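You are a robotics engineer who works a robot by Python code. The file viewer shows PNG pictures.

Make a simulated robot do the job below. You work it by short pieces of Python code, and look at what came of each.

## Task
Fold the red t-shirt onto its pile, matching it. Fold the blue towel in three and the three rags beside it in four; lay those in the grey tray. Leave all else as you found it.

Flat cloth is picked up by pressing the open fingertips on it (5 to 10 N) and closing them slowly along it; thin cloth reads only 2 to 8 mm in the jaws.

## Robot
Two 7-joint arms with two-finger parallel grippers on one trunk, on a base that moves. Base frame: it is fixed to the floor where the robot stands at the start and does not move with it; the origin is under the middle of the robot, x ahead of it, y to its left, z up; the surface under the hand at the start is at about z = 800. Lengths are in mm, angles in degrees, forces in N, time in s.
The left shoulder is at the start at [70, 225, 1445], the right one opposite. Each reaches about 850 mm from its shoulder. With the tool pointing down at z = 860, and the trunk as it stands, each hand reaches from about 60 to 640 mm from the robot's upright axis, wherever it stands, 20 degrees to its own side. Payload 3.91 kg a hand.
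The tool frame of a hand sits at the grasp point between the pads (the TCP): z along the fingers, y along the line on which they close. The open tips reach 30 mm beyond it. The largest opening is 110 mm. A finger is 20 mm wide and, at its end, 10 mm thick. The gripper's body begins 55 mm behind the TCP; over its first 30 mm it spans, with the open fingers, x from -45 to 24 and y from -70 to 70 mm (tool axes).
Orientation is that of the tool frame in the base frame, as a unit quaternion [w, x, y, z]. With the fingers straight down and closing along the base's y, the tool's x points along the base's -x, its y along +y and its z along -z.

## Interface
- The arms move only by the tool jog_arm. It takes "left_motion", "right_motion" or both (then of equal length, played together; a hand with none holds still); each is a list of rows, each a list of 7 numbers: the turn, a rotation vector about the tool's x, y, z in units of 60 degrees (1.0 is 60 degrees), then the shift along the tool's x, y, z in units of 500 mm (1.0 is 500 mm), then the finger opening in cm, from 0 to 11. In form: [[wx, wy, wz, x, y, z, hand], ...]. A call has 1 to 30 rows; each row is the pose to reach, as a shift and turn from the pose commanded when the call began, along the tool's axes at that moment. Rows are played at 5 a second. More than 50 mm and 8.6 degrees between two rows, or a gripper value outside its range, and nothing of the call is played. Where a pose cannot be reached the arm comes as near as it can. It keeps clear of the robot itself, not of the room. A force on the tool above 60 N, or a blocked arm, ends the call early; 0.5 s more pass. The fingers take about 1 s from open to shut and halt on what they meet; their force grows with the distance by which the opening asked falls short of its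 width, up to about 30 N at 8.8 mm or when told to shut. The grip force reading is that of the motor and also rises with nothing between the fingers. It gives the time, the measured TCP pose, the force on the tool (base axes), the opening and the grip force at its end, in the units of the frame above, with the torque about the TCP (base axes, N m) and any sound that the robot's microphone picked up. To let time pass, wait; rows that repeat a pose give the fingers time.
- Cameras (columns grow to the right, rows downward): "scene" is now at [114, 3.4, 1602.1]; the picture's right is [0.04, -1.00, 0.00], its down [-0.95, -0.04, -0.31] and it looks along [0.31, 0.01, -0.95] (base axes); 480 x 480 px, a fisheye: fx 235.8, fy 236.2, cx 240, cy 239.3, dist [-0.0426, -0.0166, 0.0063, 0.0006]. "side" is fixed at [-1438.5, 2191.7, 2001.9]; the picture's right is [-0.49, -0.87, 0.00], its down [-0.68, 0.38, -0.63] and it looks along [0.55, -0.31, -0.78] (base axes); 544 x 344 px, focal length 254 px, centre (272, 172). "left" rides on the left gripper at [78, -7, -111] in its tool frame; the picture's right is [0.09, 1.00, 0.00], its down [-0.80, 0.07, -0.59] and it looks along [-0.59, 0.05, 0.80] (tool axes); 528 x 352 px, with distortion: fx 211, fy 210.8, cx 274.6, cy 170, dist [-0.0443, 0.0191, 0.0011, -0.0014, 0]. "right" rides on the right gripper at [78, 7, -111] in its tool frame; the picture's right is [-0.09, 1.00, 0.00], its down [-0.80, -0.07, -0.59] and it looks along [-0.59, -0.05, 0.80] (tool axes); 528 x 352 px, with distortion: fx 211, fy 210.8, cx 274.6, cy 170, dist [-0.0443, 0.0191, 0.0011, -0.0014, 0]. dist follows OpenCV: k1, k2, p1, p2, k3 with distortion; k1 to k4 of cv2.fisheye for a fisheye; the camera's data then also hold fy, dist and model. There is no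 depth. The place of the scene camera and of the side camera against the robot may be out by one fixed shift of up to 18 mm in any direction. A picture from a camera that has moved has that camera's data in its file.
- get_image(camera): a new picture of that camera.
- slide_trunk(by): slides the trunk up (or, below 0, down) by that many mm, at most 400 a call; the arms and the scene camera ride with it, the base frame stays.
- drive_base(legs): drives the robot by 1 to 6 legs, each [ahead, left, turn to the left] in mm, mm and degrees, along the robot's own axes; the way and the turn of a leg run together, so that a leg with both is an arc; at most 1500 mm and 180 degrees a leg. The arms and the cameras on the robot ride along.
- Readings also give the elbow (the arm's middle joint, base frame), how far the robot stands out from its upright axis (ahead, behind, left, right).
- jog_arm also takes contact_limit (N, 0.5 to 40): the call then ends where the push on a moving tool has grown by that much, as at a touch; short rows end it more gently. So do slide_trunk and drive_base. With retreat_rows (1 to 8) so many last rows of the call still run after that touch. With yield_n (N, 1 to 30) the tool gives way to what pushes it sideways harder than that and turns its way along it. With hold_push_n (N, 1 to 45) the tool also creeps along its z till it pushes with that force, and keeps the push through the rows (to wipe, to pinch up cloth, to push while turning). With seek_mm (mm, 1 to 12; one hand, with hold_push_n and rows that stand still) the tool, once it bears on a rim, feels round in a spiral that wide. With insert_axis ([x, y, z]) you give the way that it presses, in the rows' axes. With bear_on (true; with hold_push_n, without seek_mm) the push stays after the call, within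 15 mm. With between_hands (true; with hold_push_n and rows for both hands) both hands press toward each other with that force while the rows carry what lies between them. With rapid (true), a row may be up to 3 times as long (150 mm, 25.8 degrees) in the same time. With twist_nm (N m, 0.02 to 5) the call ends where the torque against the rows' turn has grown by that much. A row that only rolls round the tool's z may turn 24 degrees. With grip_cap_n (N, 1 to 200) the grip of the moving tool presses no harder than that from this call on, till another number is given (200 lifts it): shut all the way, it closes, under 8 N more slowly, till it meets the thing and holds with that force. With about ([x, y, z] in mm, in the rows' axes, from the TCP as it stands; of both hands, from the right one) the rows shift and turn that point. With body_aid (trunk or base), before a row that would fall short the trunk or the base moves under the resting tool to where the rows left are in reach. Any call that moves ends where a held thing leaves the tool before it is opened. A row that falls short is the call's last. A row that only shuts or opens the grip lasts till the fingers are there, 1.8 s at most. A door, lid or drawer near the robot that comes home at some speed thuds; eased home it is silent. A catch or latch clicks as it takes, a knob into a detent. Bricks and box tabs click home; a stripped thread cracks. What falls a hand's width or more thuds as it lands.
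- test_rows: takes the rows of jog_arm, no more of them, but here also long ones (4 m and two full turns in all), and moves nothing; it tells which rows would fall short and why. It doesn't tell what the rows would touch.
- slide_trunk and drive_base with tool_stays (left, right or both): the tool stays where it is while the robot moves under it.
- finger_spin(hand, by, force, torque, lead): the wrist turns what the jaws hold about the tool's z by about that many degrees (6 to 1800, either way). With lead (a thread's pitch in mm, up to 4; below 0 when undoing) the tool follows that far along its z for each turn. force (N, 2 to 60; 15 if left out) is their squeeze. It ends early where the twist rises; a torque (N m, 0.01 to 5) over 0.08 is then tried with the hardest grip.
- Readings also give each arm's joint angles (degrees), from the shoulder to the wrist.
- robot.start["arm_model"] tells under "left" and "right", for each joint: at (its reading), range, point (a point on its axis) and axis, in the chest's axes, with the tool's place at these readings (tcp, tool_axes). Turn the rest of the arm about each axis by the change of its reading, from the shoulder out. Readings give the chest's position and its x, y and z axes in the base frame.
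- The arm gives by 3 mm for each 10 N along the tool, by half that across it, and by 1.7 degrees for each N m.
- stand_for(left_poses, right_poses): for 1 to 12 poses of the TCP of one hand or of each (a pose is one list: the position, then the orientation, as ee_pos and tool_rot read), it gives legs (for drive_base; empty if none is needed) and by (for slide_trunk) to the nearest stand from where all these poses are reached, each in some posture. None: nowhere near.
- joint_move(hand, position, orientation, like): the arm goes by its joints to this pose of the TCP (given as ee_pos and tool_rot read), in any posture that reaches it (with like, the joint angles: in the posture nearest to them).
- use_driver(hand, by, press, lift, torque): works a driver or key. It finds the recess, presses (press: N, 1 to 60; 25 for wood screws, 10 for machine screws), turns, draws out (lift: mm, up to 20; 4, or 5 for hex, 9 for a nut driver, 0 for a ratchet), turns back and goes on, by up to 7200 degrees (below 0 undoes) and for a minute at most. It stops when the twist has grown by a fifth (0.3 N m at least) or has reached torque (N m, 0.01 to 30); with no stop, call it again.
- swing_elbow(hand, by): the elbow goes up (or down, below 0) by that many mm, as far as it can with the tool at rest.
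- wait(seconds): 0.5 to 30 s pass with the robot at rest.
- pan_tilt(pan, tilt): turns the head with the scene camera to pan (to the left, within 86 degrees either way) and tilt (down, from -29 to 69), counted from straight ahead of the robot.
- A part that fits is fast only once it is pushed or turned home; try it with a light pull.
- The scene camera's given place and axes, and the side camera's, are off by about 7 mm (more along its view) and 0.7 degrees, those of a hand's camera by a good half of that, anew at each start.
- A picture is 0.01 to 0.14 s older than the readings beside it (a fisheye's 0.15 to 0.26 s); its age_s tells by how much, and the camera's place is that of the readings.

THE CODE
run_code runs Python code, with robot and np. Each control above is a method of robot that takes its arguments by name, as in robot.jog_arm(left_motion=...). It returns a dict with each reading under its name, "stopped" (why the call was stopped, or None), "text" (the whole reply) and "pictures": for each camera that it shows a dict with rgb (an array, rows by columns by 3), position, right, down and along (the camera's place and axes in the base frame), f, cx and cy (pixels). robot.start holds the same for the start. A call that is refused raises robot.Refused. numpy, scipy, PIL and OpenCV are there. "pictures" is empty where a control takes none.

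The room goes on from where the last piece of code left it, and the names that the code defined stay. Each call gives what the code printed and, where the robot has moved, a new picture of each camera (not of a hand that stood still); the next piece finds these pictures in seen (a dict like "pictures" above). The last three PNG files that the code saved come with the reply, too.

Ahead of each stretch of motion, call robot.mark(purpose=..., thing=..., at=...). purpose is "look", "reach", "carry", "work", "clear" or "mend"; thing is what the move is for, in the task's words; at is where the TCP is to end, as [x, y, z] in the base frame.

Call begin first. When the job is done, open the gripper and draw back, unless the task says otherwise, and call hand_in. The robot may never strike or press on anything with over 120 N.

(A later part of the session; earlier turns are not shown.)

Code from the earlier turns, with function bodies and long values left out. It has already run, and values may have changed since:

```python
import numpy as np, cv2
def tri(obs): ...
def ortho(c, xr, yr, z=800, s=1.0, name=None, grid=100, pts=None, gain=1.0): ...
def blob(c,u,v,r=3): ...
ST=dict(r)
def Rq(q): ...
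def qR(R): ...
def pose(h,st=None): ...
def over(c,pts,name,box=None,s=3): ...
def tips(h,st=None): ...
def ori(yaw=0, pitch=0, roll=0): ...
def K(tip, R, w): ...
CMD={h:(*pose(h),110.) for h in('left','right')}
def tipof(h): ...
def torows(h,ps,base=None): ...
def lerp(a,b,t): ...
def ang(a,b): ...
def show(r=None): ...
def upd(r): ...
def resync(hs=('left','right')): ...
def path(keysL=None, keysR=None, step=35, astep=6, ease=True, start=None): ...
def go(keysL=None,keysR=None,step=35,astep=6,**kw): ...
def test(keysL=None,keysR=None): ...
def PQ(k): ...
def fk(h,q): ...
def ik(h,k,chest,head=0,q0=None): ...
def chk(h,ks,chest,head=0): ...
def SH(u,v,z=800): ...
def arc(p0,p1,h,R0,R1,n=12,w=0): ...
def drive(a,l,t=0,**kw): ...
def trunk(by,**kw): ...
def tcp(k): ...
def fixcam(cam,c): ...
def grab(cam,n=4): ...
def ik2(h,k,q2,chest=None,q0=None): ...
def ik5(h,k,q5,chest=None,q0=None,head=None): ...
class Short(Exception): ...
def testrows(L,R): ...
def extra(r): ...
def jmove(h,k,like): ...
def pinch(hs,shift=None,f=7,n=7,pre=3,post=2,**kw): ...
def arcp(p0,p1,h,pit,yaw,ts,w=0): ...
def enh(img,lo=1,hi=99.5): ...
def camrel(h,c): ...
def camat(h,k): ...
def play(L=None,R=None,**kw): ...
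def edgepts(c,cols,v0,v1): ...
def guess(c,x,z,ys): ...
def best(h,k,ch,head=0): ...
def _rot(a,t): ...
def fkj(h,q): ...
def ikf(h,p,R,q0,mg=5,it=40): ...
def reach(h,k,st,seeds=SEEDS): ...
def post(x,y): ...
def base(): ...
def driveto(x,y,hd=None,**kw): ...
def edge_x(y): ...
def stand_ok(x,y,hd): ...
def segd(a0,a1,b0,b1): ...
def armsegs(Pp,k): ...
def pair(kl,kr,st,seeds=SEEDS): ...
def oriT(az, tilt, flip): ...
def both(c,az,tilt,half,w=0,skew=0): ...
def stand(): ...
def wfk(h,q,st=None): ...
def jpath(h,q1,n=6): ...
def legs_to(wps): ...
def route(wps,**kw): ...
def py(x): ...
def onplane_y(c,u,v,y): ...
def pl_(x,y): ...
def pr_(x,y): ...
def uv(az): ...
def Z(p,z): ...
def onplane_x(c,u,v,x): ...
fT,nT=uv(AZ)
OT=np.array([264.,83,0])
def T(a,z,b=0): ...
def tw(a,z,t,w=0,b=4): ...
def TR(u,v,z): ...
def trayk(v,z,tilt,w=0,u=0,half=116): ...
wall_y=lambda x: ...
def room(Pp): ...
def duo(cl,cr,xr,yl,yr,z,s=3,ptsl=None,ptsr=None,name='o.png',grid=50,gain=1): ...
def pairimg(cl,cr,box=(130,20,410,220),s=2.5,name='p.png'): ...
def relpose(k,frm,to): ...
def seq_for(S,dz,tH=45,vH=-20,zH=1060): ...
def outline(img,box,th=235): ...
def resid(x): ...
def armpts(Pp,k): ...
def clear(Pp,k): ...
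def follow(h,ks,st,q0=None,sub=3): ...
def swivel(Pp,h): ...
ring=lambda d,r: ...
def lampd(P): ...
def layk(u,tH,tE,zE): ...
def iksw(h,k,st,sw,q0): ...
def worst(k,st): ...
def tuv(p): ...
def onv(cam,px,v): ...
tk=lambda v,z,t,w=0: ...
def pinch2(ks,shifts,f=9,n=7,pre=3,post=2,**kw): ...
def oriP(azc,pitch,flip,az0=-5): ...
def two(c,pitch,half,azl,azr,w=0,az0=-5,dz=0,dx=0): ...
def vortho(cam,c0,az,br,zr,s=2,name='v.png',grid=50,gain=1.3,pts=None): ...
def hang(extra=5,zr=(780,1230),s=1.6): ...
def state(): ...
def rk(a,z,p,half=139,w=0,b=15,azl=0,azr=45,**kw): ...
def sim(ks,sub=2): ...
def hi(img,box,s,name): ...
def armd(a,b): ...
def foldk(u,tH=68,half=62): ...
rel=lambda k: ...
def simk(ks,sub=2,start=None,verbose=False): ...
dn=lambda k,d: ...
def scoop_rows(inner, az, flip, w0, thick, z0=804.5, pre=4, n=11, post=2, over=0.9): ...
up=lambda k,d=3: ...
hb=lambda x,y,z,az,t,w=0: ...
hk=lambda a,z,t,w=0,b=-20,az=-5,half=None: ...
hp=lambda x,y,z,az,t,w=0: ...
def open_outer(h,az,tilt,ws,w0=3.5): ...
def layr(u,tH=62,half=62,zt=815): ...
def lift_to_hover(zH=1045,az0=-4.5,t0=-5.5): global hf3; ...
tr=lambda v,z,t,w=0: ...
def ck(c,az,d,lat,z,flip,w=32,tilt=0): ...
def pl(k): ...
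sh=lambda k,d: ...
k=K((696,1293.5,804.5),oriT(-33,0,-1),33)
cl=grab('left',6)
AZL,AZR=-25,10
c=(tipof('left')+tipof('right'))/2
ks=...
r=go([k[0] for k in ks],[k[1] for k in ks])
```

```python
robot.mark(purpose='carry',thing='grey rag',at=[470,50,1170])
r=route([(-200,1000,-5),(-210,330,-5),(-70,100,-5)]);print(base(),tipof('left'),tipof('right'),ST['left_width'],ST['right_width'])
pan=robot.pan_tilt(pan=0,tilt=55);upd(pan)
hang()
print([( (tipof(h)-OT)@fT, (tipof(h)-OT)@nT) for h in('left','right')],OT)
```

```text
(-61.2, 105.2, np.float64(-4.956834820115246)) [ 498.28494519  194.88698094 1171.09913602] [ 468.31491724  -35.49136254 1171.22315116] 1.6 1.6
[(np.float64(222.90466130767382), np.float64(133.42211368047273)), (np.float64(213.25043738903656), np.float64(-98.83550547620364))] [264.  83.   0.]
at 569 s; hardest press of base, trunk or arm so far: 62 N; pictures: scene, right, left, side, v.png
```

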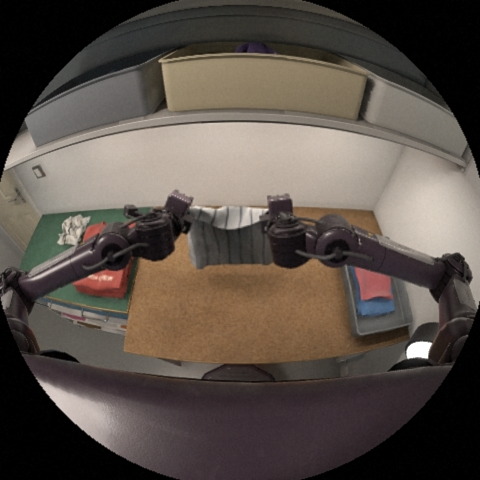

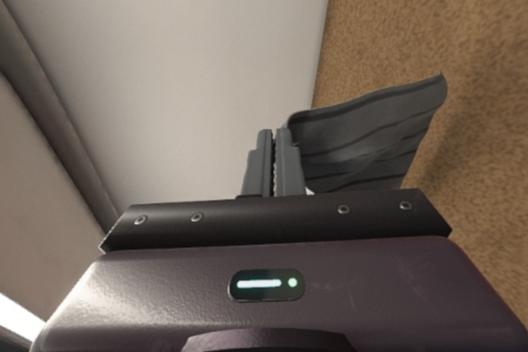

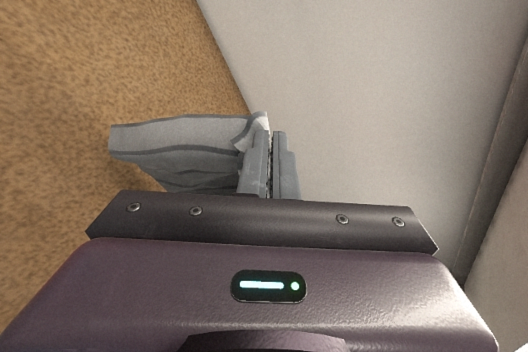

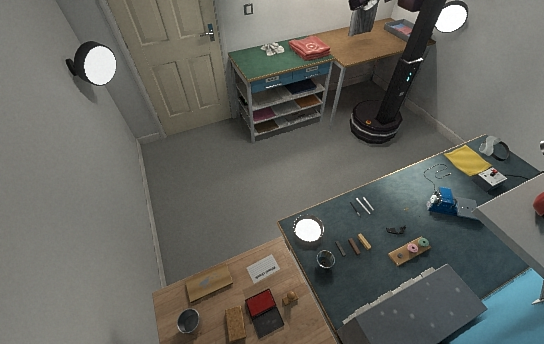

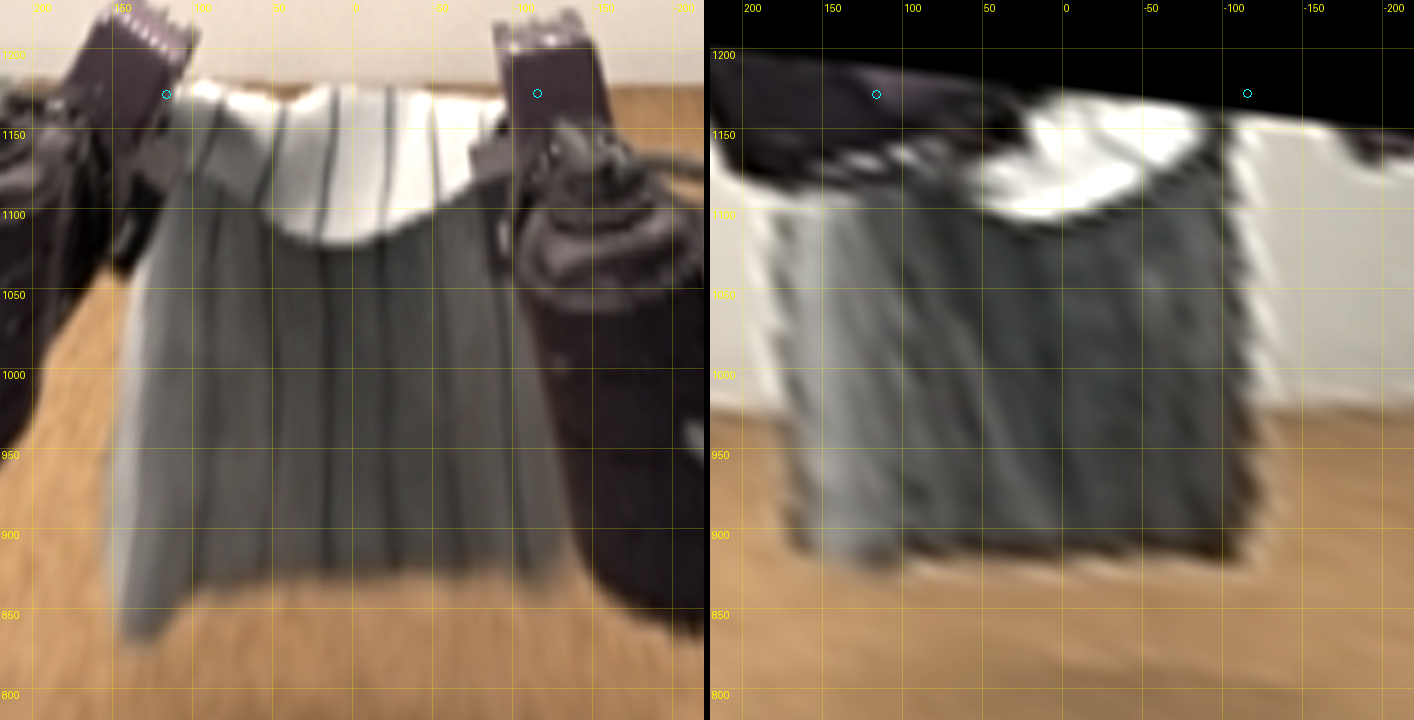

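```python
HG=128
rg=lambda a,z,p,half=None,w=0,**kw:rk(a,z,p,half or HG,w,b=15,azl=AZL,azr=AZR,**kw)
ks=[rg(160,1150,58,124),rg(110,1118,58)]
ks2=[rg(135,1088,58),rg(185,1069,55),rg(238,1032,50),rg(292,970,45),rg(346,900,38),rg(295,888,30),rg(240,865,20),rg(200,838,10)]
simk(ks+ks2)
robot.mark(purpose='work',thing='grey rag',at=[float(x) for x in ks[-1][0][0]])
r=go([k[0] for k in ks],[k[1] for k in ks],step=25);print(r['stopped'],tipof('left'),tipof('right'),ST['left_width'],ST['right_width'],ST['left_ft_force'],ST['right_ft_force'])
hang(zr=(760,1180))
```

```text
every row is in reach
left err 6.9 clear [560. 780. 139.] q4 54 end [ 47.  23. -79.  57. -50. -31.  -7.] [ 243.  405. 1254.]
right err 0.4 clear [112. 204. 144.] q4 50 end [  61.   15. -108.   55.  -46.  -16.   30.] [ 235. -205. 1296.]
arms 232
None [ 385.71102431  217.09194054 1117.40746009] [ 363.69788176  -38.30757302 1118.58626472] 1.6 1.6 [1.2, 0.7, -0.8] [-1.9, 1.9, 1.4]
at 575 s; hardest press of base, trunk or arm so far: 62 N; pictures: scene, right, left, side, v.png
```

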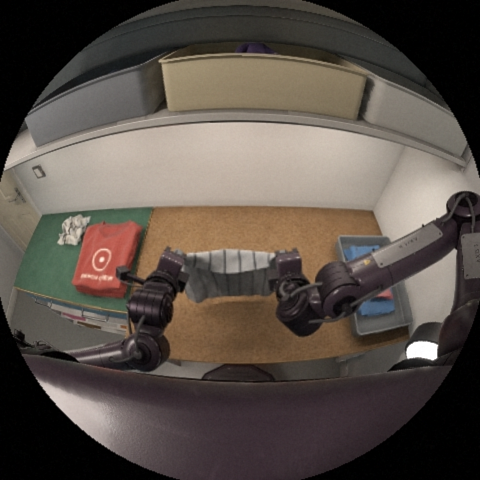

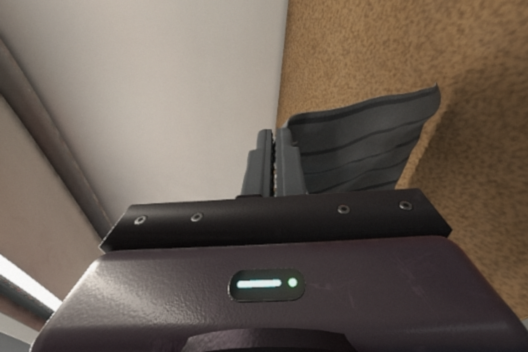

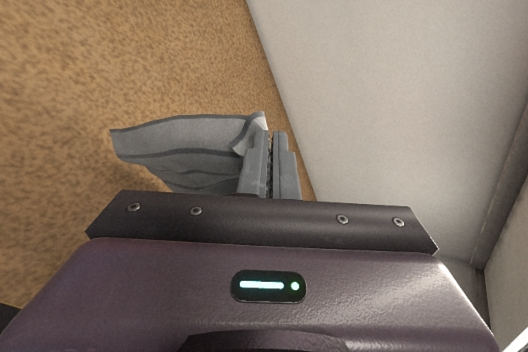

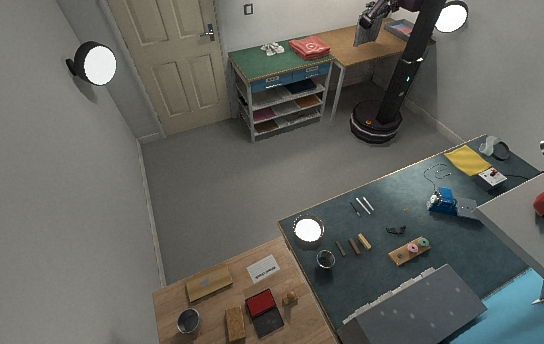

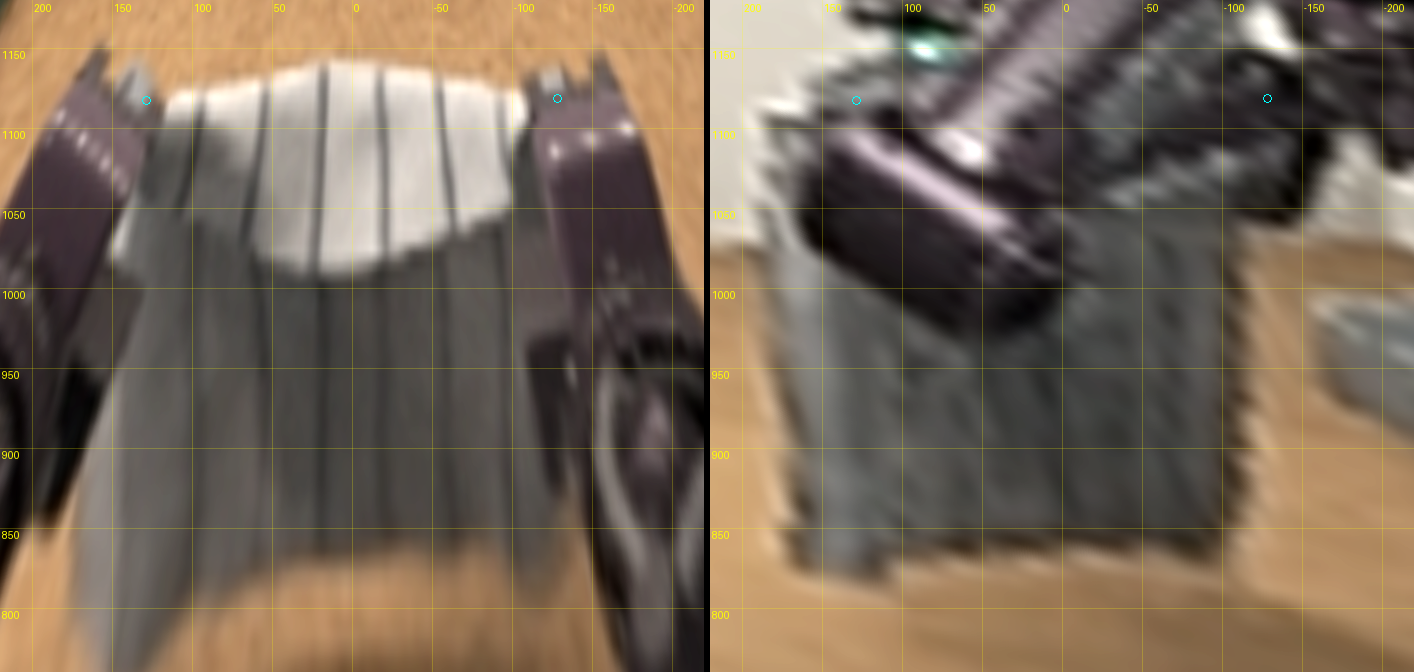

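```python
HG=132
ks2=[rg(135,1088,58),rg(185,1069,55),rg(238,1032,50),rg(292,970,45),rg(346,900,38)]
r=go([k[0] for k in ks2],[k[1] for k in ks2],step=22);print(r['stopped'],tipof('left'),tipof('right'),ST['left_width'],ST['right_width'],ST['left_ft_force'],ST['right_ft_force'])
cs=grab('scene',6);cl=grab('left',4);cr=grab('right',4)
ortho(cs,(330,700),(-140,280),z=801,s=2.4,name='a.png',grid=50,gain=1.3)
```

```text
None [621.7338526  198.89041709 900.26480188] [598.78992154 -63.83053195 900.63171269] 1.6 1.6 [0.0, -1.3, -0.4] [-1.3, 2.0, -0.6]
at 579 s; hardest press of base, trunk or arm so far: 62 N; pictures: scene, right, left, side, a.png
```

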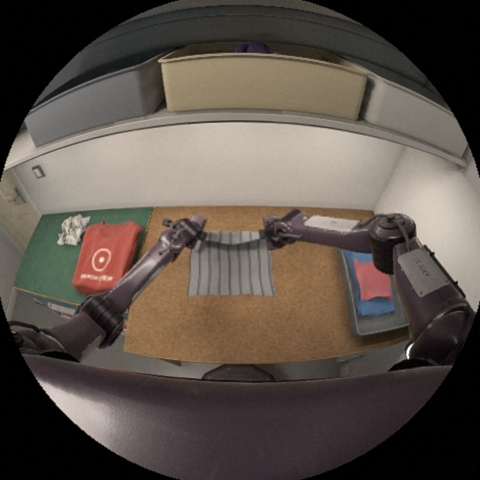

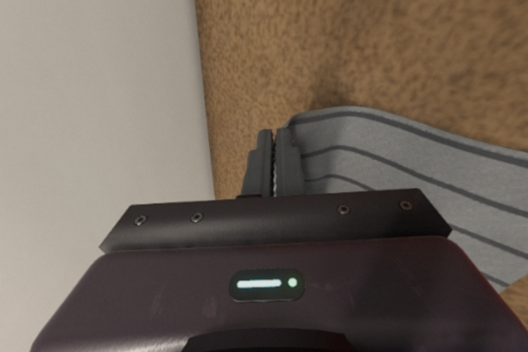

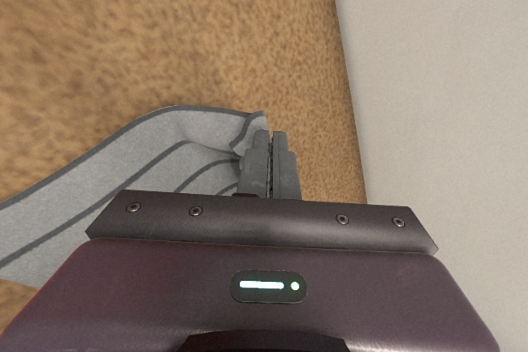

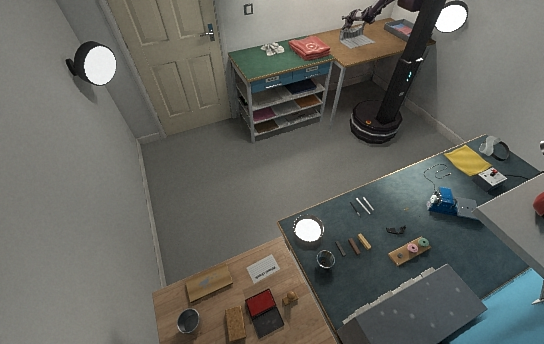

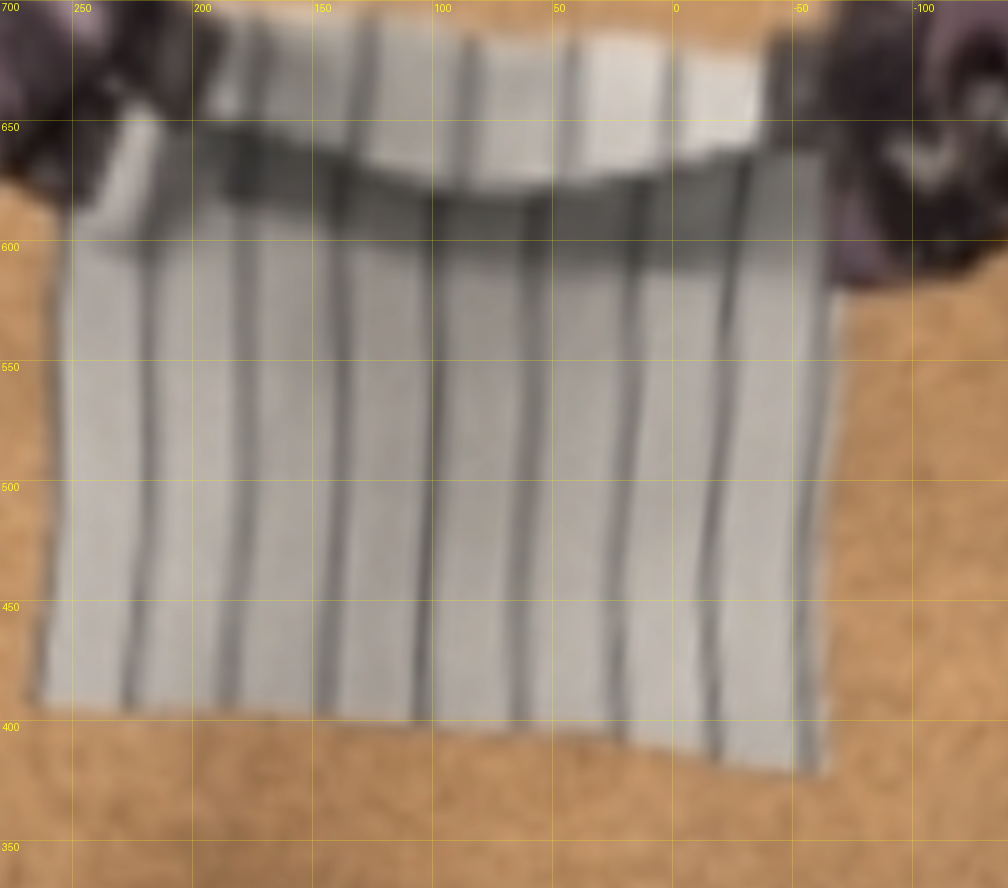

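```python
rg=lambda a,z,p,half,b=20,w=0,**kw:rk(a,z,p,half,w,b=b,azl=AZL,azr=AZR,**kw)
ks2=[rg(295,888,30,138,b=18),rg(240,865,20,142,dx=4),rg(197,836,10,144,dx=8)]
simk(ks2)
r=go([k[0] for k in ks2],[k[1] for k in ks2],step=20);print(r['stopped'],tipof('left'),tipof('right'),ST['left_width'],ST['right_width'],ST['left_ft_force'],ST['right_ft_force'])
cs=grab('scene',6);cl=grab('left',4);cr=grab('right',4)
ortho(cs,(330,700),(-140,320),z=801,s=2.2,name='a.png',grid=50,gain=1.3)
duo(cl,cr,(350,620),(130,330),(-130,70),z=801,s=3,gain=1.3,ptsl=[tipof('left')],ptsr=[tipof('right')])
```

```text
every row is in reach
left err 0.1 clear [648. 792. 283.] q4 56 end [ 17.  12. -22.  63. -30. -62. -67.] [ 135.  368. 1166.]
right err 0.1 clear [219. 342. 187.] q4 51 end [  62.   17. -110.   59.  -45.  -16.   32.] [ 235. -216. 1301.]
arms 263
None [478.1742875  227.53934673 836.0396356 ] [445.05903349 -55.66480023 836.46574112] 1.6 1.6 [-0.4, -3.1, -1.7] [0.8, 6.7, -0.1]
at 582 s; hardest press of base, trunk or arm so far: 62 N; pictures: scene, right, left, side, a.png, o.png
```

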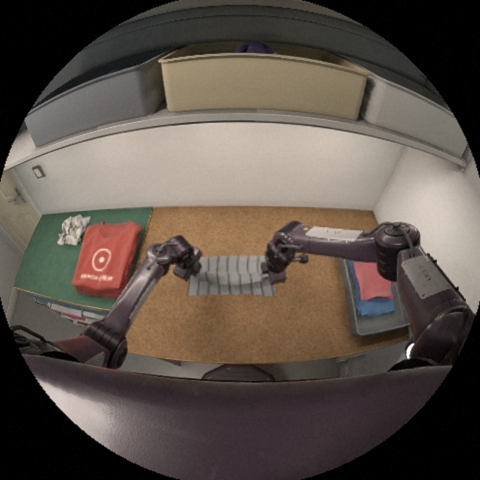

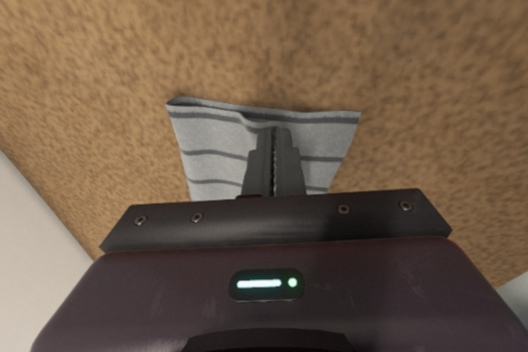

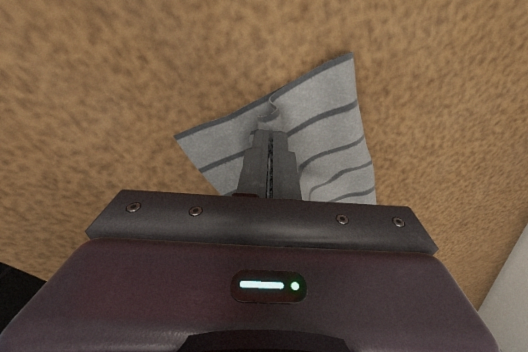

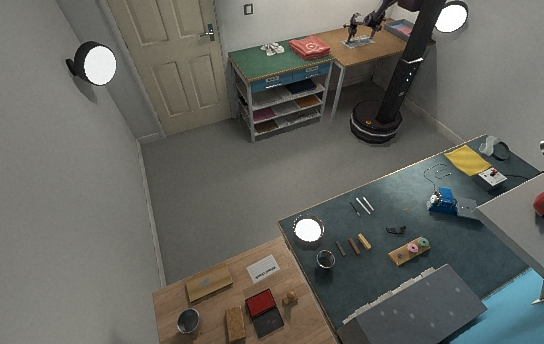

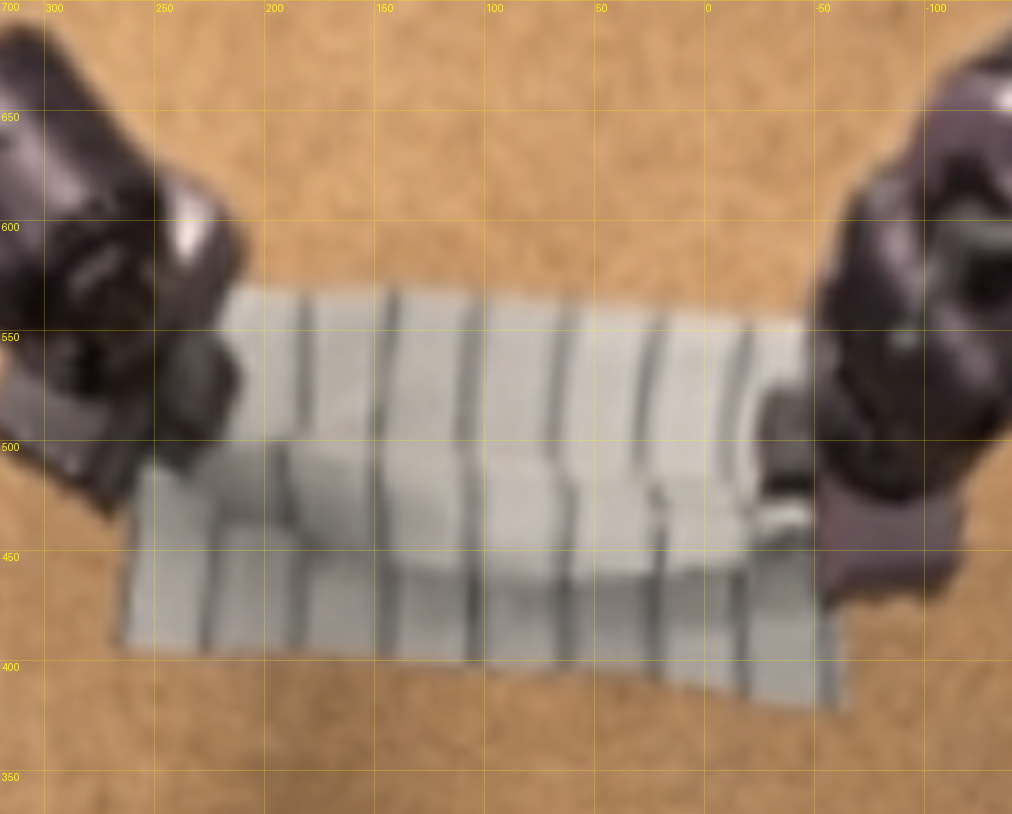

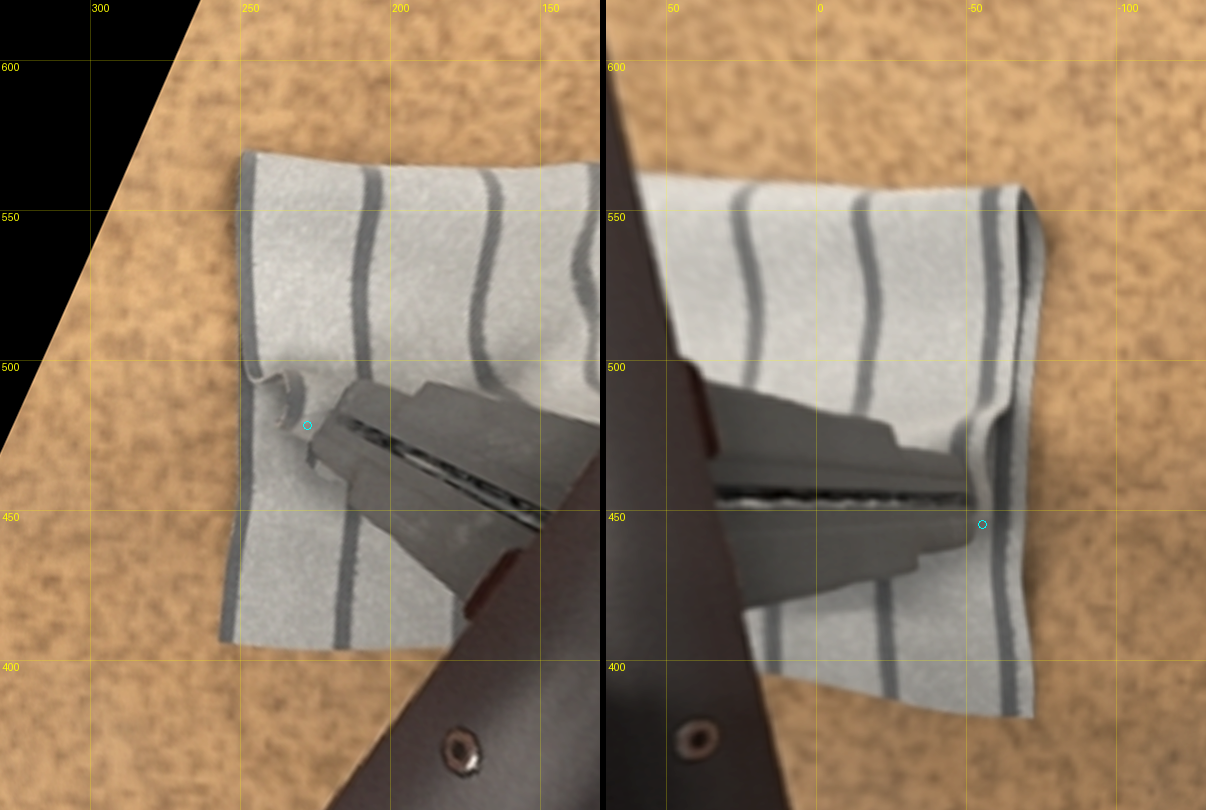

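```python
def kk(pl_,pr_,pitch,w=0,azl=AZL,azr=AZR): return K(pl_,oriP(azl,pitch,-1),w),K(pr_,oriP(azr,pitch,1),w)
ks=[kk((458,227,833),(424,-54,833),6),kk((444,227,824),(409,-54,824),2),kk((449,226,805.5),(414,-53,805.5),0)]
simk(ks)
r=go([k[0] for k in ks],[k[1] for k in ks],step=12);print(r['stopped'],tipof('left'),tipof('right'),ST['left_width'],ST['right_width'],ST['left_ft_force'],ST['right_ft_force'])
cs=grab('scene',6);cl=grab('left',4);cr=grab('right',4)
ortho(cs,(330,700),(-140,320),z=801,s=2.2,name='a.png',grid=50,gain=1.3)
duo(cl,cr,(350,620),(130,330),(-130,70),z=801,s=3,gain=1.3,ptsl=[tipof('left')],ptsr=[tipof('right')])
```

```text
every row is in reach
left err 0.3 clear [639. 804. 311.] q4 51 end [ 21.   7. -18.  51. -33. -66. -70.] [ 152.  343. 1171.]
right err 0.3 clear [221. 355. 202.] q4 45 end [  59.   10. -112.   46.  -50.   -4.   30.] [ 235. -179. 1284.]
arms 281
None [449.22997123 226.1479858  806.50006006] [415.08476754 -54.39634054 806.40011998] 1.6 1.6 [1.1, -2.2, 0.2] [-0.3, 2.7, 1.4]
at 584 s; hardest press of base, trunk or arm so far: 62 N; pictures: scene, right, left, side, a.png, o.png
```

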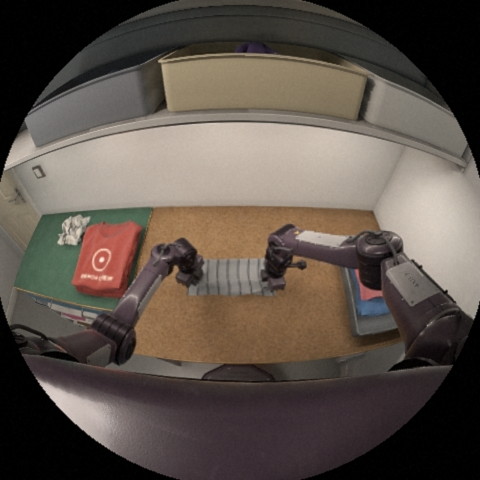

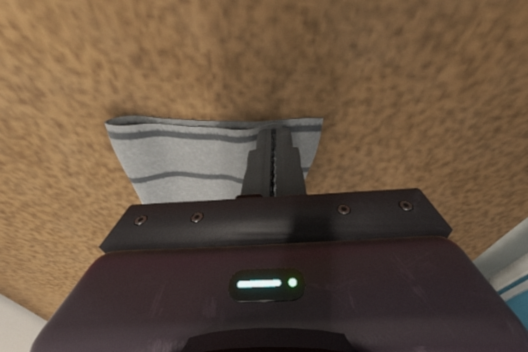

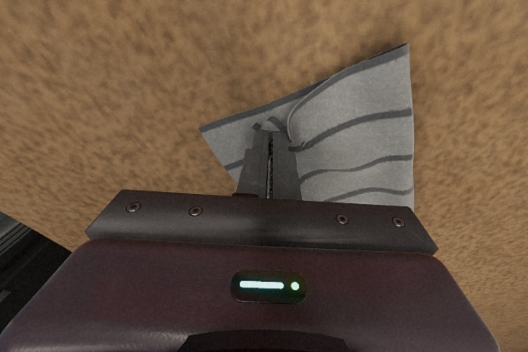

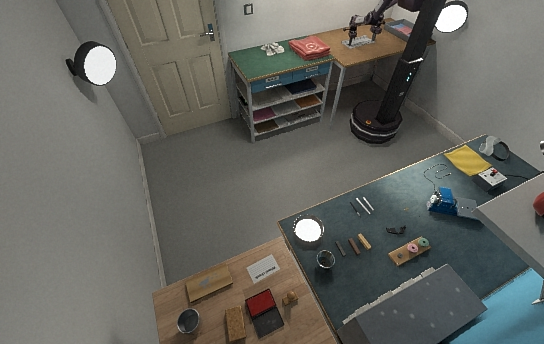

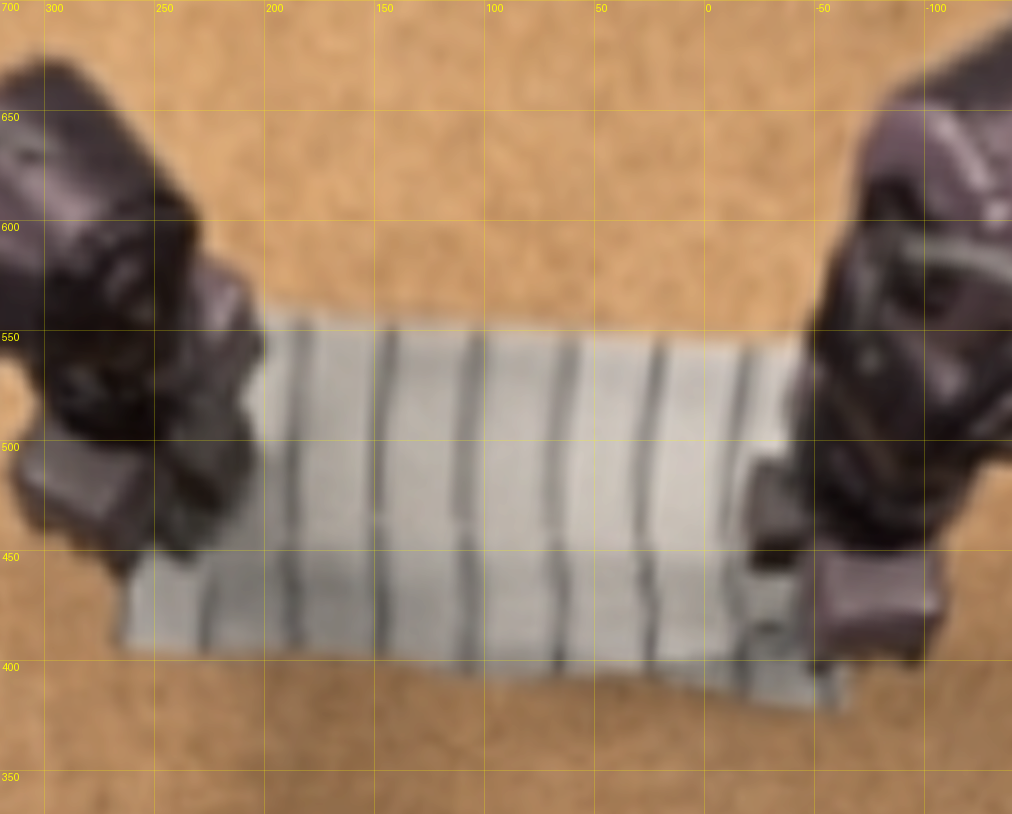

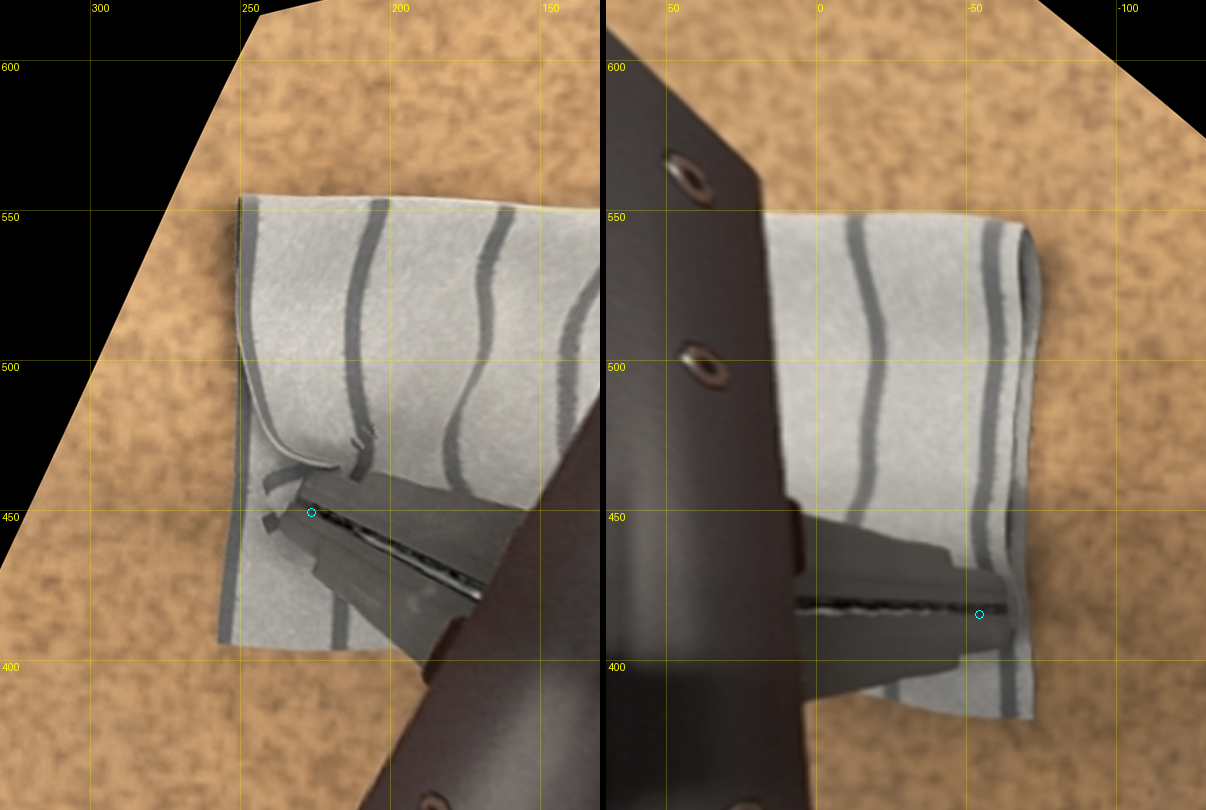

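```python
robot.mark(purpose='clear',thing='grey rag',at=[430,225,900])
fl,_=uv(AZL-5);fr,_=uv(AZR-5)
l0=np.array([449,226,806.]);r0=np.array([414,-54,806.])
L=[];R=[]
for w,z in [(6,0),(12,0.5),(18,1),(24,2),(30,4),(34,9),(36,18),(38,32),(40,50)]:
    a,b=kk(l0-fl*(w/2+min(w,24)*0.15)+[0,0,z],r0-fr*(w/2)+[0,0,z],0,w);L.append(a);R.append(b)
r=play(L,R);print(r['stopped'],tipof('left'),tipof('right'))
cs=grab('scene',6);cl=grab('left',4);cr=grab('right',4)
ortho(cs,(330,700),(-140,320),z=801,s=2.2,name='a.png',grid=50,gain=1.3)
duo(cl,cr,(350,620),(130,330),(-130,70),z=801,s=3,gain=1.3,ptsl=[tipof('left')],ptsr=[tipof('right')])
```

```text
None [429.02997123 238.3479858  855.40006006] [393.84787282 -56.1253212  855.40029996]
at 586 s; hardest press of base, trunk or arm so far: 62 N; pictures: scene, right, left, side, a.png, o.png
```

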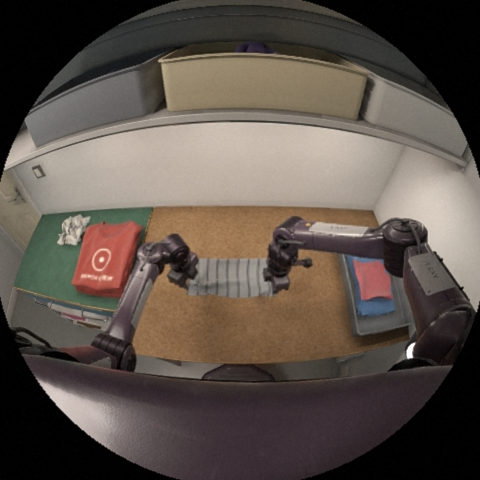

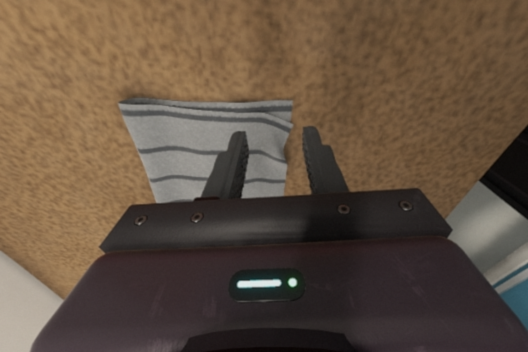

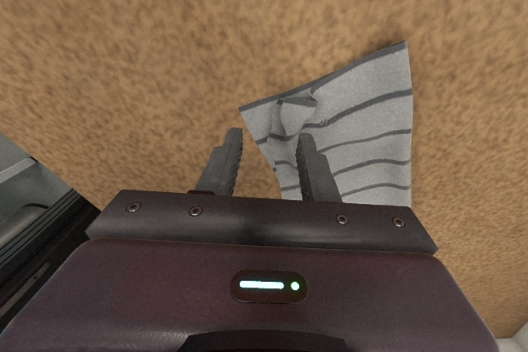

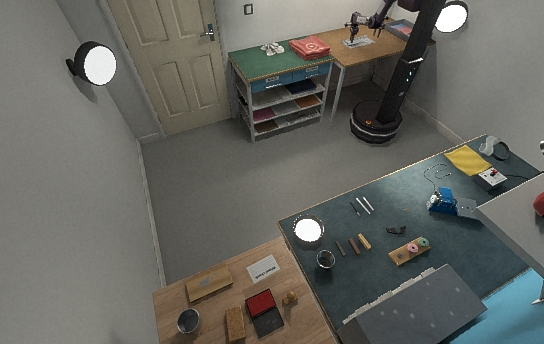

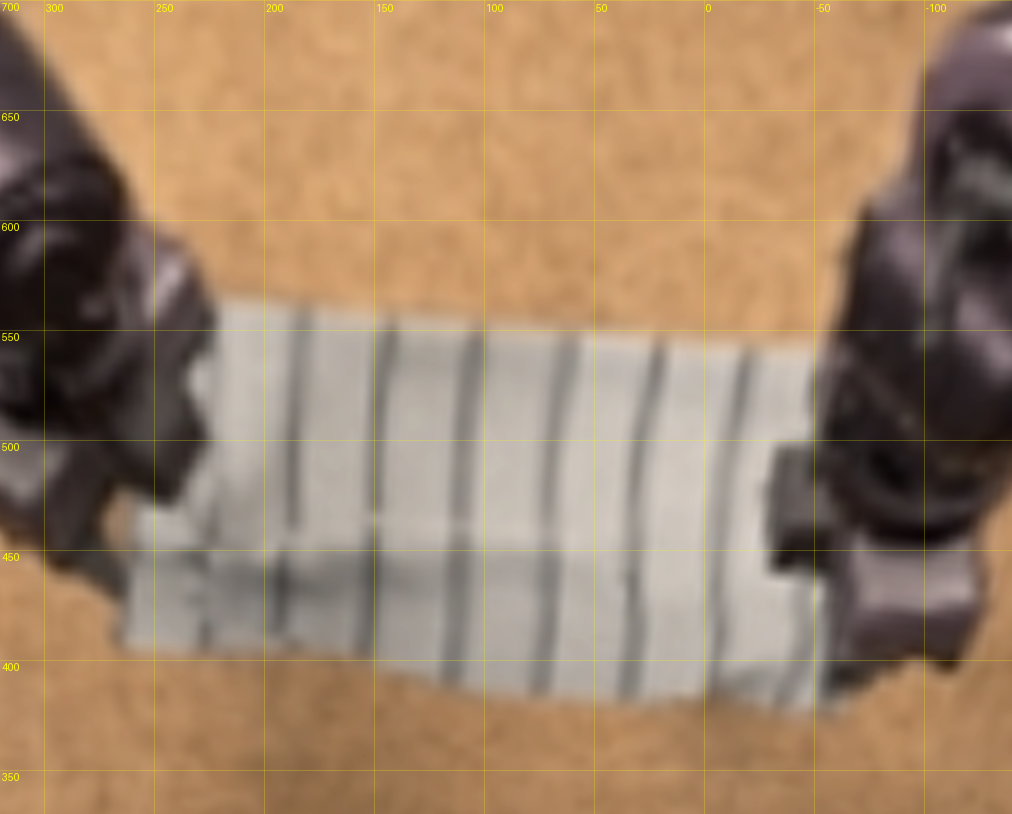

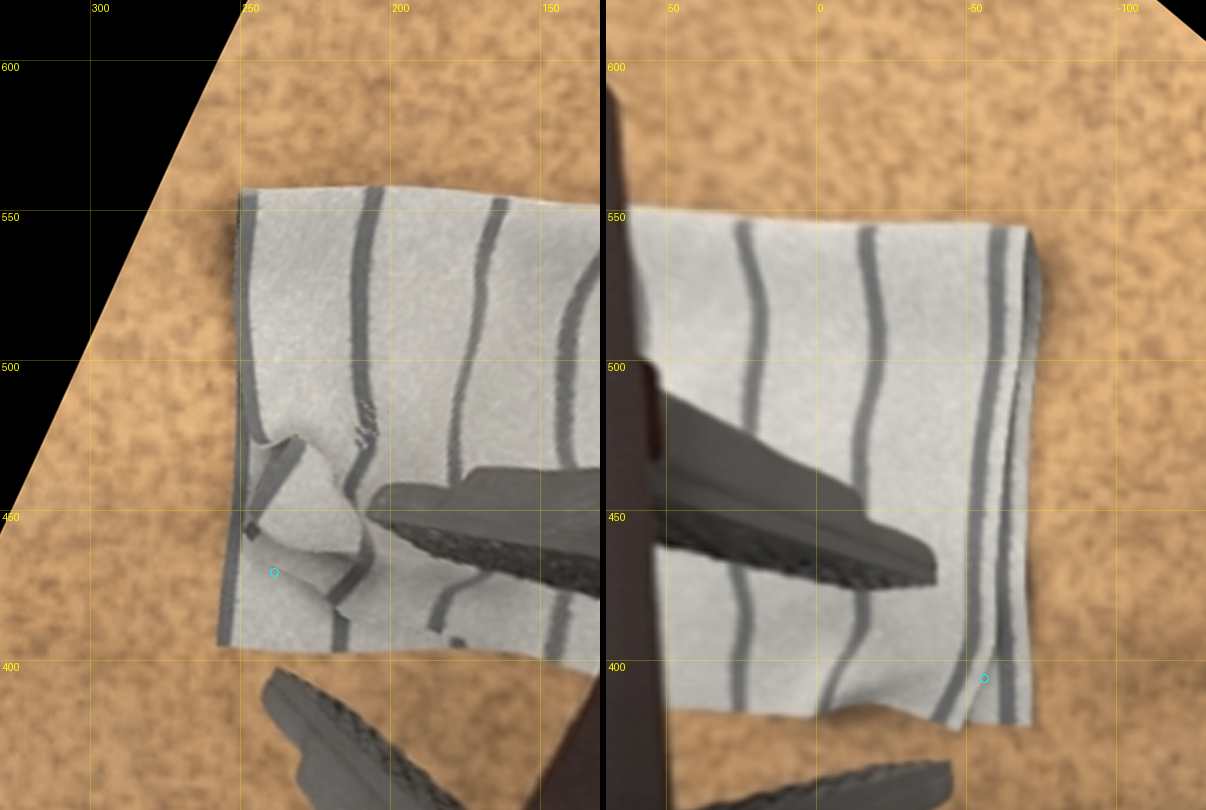

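```python
cl=grab('left',10)
hi(cl['rgb'],(235,70,345,180),8,'a.png')
ortho(cl,(390,510),(160,280),z=804,s=7,gain=1.5,grid=20,name='b.png')
```

```text
at 586 s; hardest press of base, trunk or arm so far: 62 N; pictures: a.png, b.png
```

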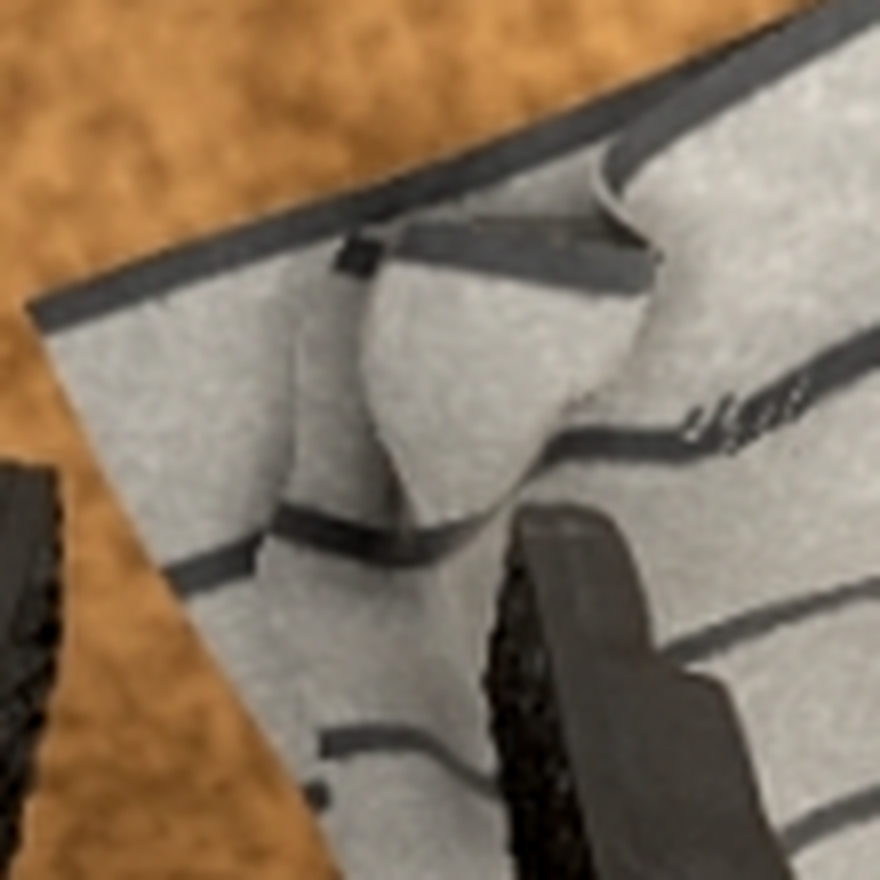

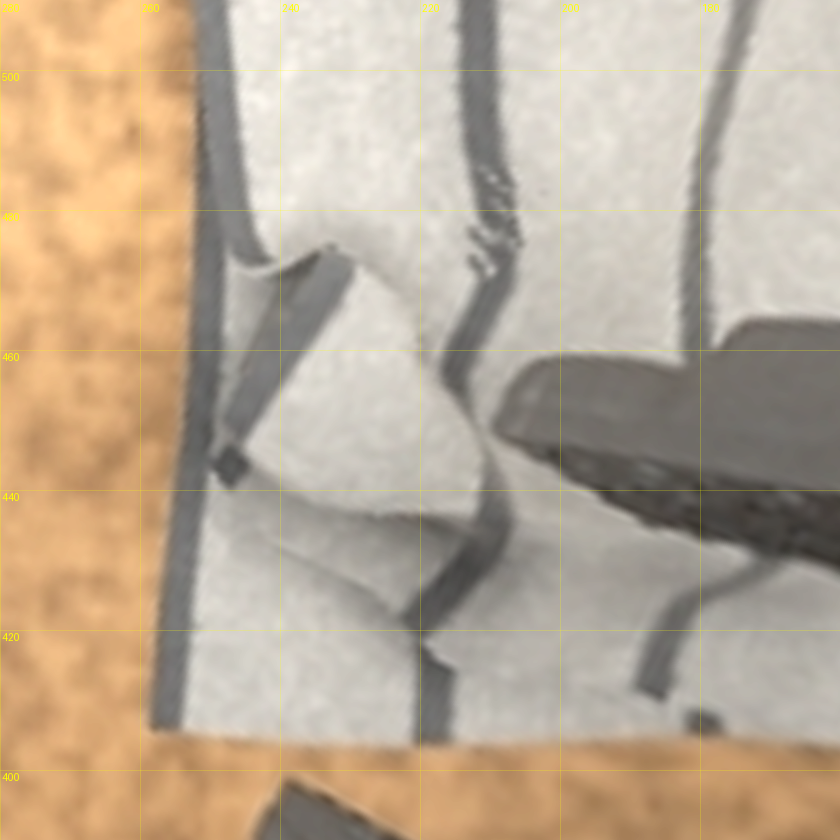

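```python
S1=(55,-50,5);b0=tuple(base());print(b0,ST['robot x, y, heading'],ST['chest position'])
HV=both((459,-52,865),90,0,61,46);Hr=[relpose(k,S1,b0) for k in HV]
print([ (k[0]+k[1][:,2]*30).round() for k in Hr])
mid=(lerp(CMD['left'],Hr[0],.5),lerp(CMD['right'],Hr[1],.5))
mid=(sh(mid[0],(-15,20,15)),sh(mid[1],(25,-10,15)))
simk([mid,tuple(Hr)],sub=4,verbose=True)
def driveclear(H,frm,to,qs,zc,n=6):
    for t in np.linspace(0,1,n):
        s=np.array(frm)*(1-t)+np.array(to)*t
        o=[]
        for h,k,q in zip(('left','right'),H,qs):
            f=follow(h,[relpose(k,frm,s)]*2,(s[0],s[1],zc,s[2]),q0=q,sub=1);o.append(clear(f[-1][2],f[-1][3]).round())
        print(s.round(),o)
qs=[follow(h,[CMD[h],mid[i],Hr[i]],stand(),q0=ST[h+'_joint angles'],sub=4)[-1][0] for i,h in enumerate(('left','right'))]
driveclear(Hr,b0,S1,qs,ST['chest position'][2])
```

```text
(-61.1, 106.4, np.float64(-4.939215542126199)) [-69.0, 106.9, -4.9] [-61.1, 106.4, 1441.7]
[array([276.,  45., 865.]), array([397.,  24., 865.])]
every row is in reach
left err 0.1 clear [396. 608. 294.] q4 69 end [ -1.  -2. -45.  83.  21. -84.  19.] [  31.  298. 1143.]
     [ 13.   7.  -9.  69. -44. -78. -64.] [ 113.  349. 1156.] [636. 814. 294.]
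     [ -4.   2. -20.  90. -14. -86. -25.] [  24.  330. 1142.] [524. 730. 307.]
     [ -1.  -2. -45.  83.  21. -84.  19.] [  31.  298. 1143.] [396. 608. 343.]
right err 0.1 clear [220. 340. 161.] q4 61 end [  74.    3. -128.   63.  -49.    1.  -19.] [ 270. -150. 1348.]
     [  65.   20. -110.   66.  -55.  -10.   37.] [ 237. -230. 1314.] [220. 340. 197.]
     [  72.   12. -118.   62.  -54.   -2.    7.] [ 260. -191. 1340.] [269. 380. 168.]
     [  74.    3. -128.   63.  -49.    1.  -19.] [ 270. -150. 1348.] [290. 422. 161.]
arms 122
[-61. 106.  -5.] [array([396., 608., 343.]), array([290., 422., 161.])]
[-38.  75.  -3.] [array([391., 591., 328.]), array([282., 405., 129.])]
[-15.  44.  -1.] [array([388., 573., 315.]), array([273., 382.,  98.])]
[ 9. 13.  1.] [array([386., 556., 304.]), array([264., 356.,  68.])]
[ 32. -19.   3.] [array([380., 539., 294.]), array([257., 330.,  41.])]
[ 55. -50.   5.] [array([376., 521., 286.]), array([256., 304.,  18.])]
at 586 s; hardest press of base, trunk or arm so far: 62 N; pictures: scene, side
```

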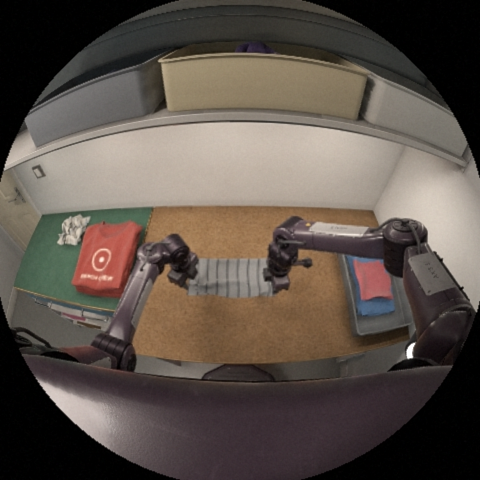

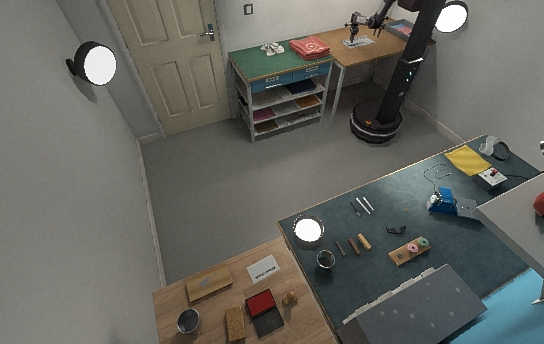

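```python
robot.mark(purpose='reach',thing='grey rag',at=[398,-52,835])
r=go([mid[0],Hr[0]],[mid[1],Hr[1]]);print(r['stopped'],ST['right_elbow'],ST['right_joint angles'])
if ST['right_elbow'][2]>1290:
    r=robot.swing_elbow(hand='right',by=float(1245-ST['right_elbow'][2]));upd(r);resync();print(ST['right_elbow'],ST['right_joint angles'])
driveclear([CMD['left'],CMD['right']],tuple(base()),S1,[ST['left_joint angles'],ST['right_joint angles']],ST['chest position'][2])
```

```text
None [267.0, -151.0, 1348.0] [74.0, 3.6, -127.3, 63.9, -49.1, 0.7, -18.9]
[209.0, -181.0, 1252.0] [49.6, 11.0, -78.9, 57.1, -67.3, -33.5, -49.6]
[-63. 106.  -5.] [array([396., 608., 344.]), array([204., 388., 225.])]
[-39.  74.  -3.] [array([391., 591., 329.]), array([210., 369., 210.])]
[-16.  43.  -1.] [array([388., 574., 316.]), array([221., 351., 193.])]
[ 8. 12.  1.] [array([387., 557., 305.]), array([228., 333., 167.])]
[ 31. -19.   3.] [array([382., 540., 295.]), array([234., 315., 144.])]
[ 55. -50.   5.] [array([378., 523., 287.]), array([240., 298., 124.])]
at 593 s; hardest press of base, trunk or arm so far: 62 N; pictures: scene, right, left, side
```

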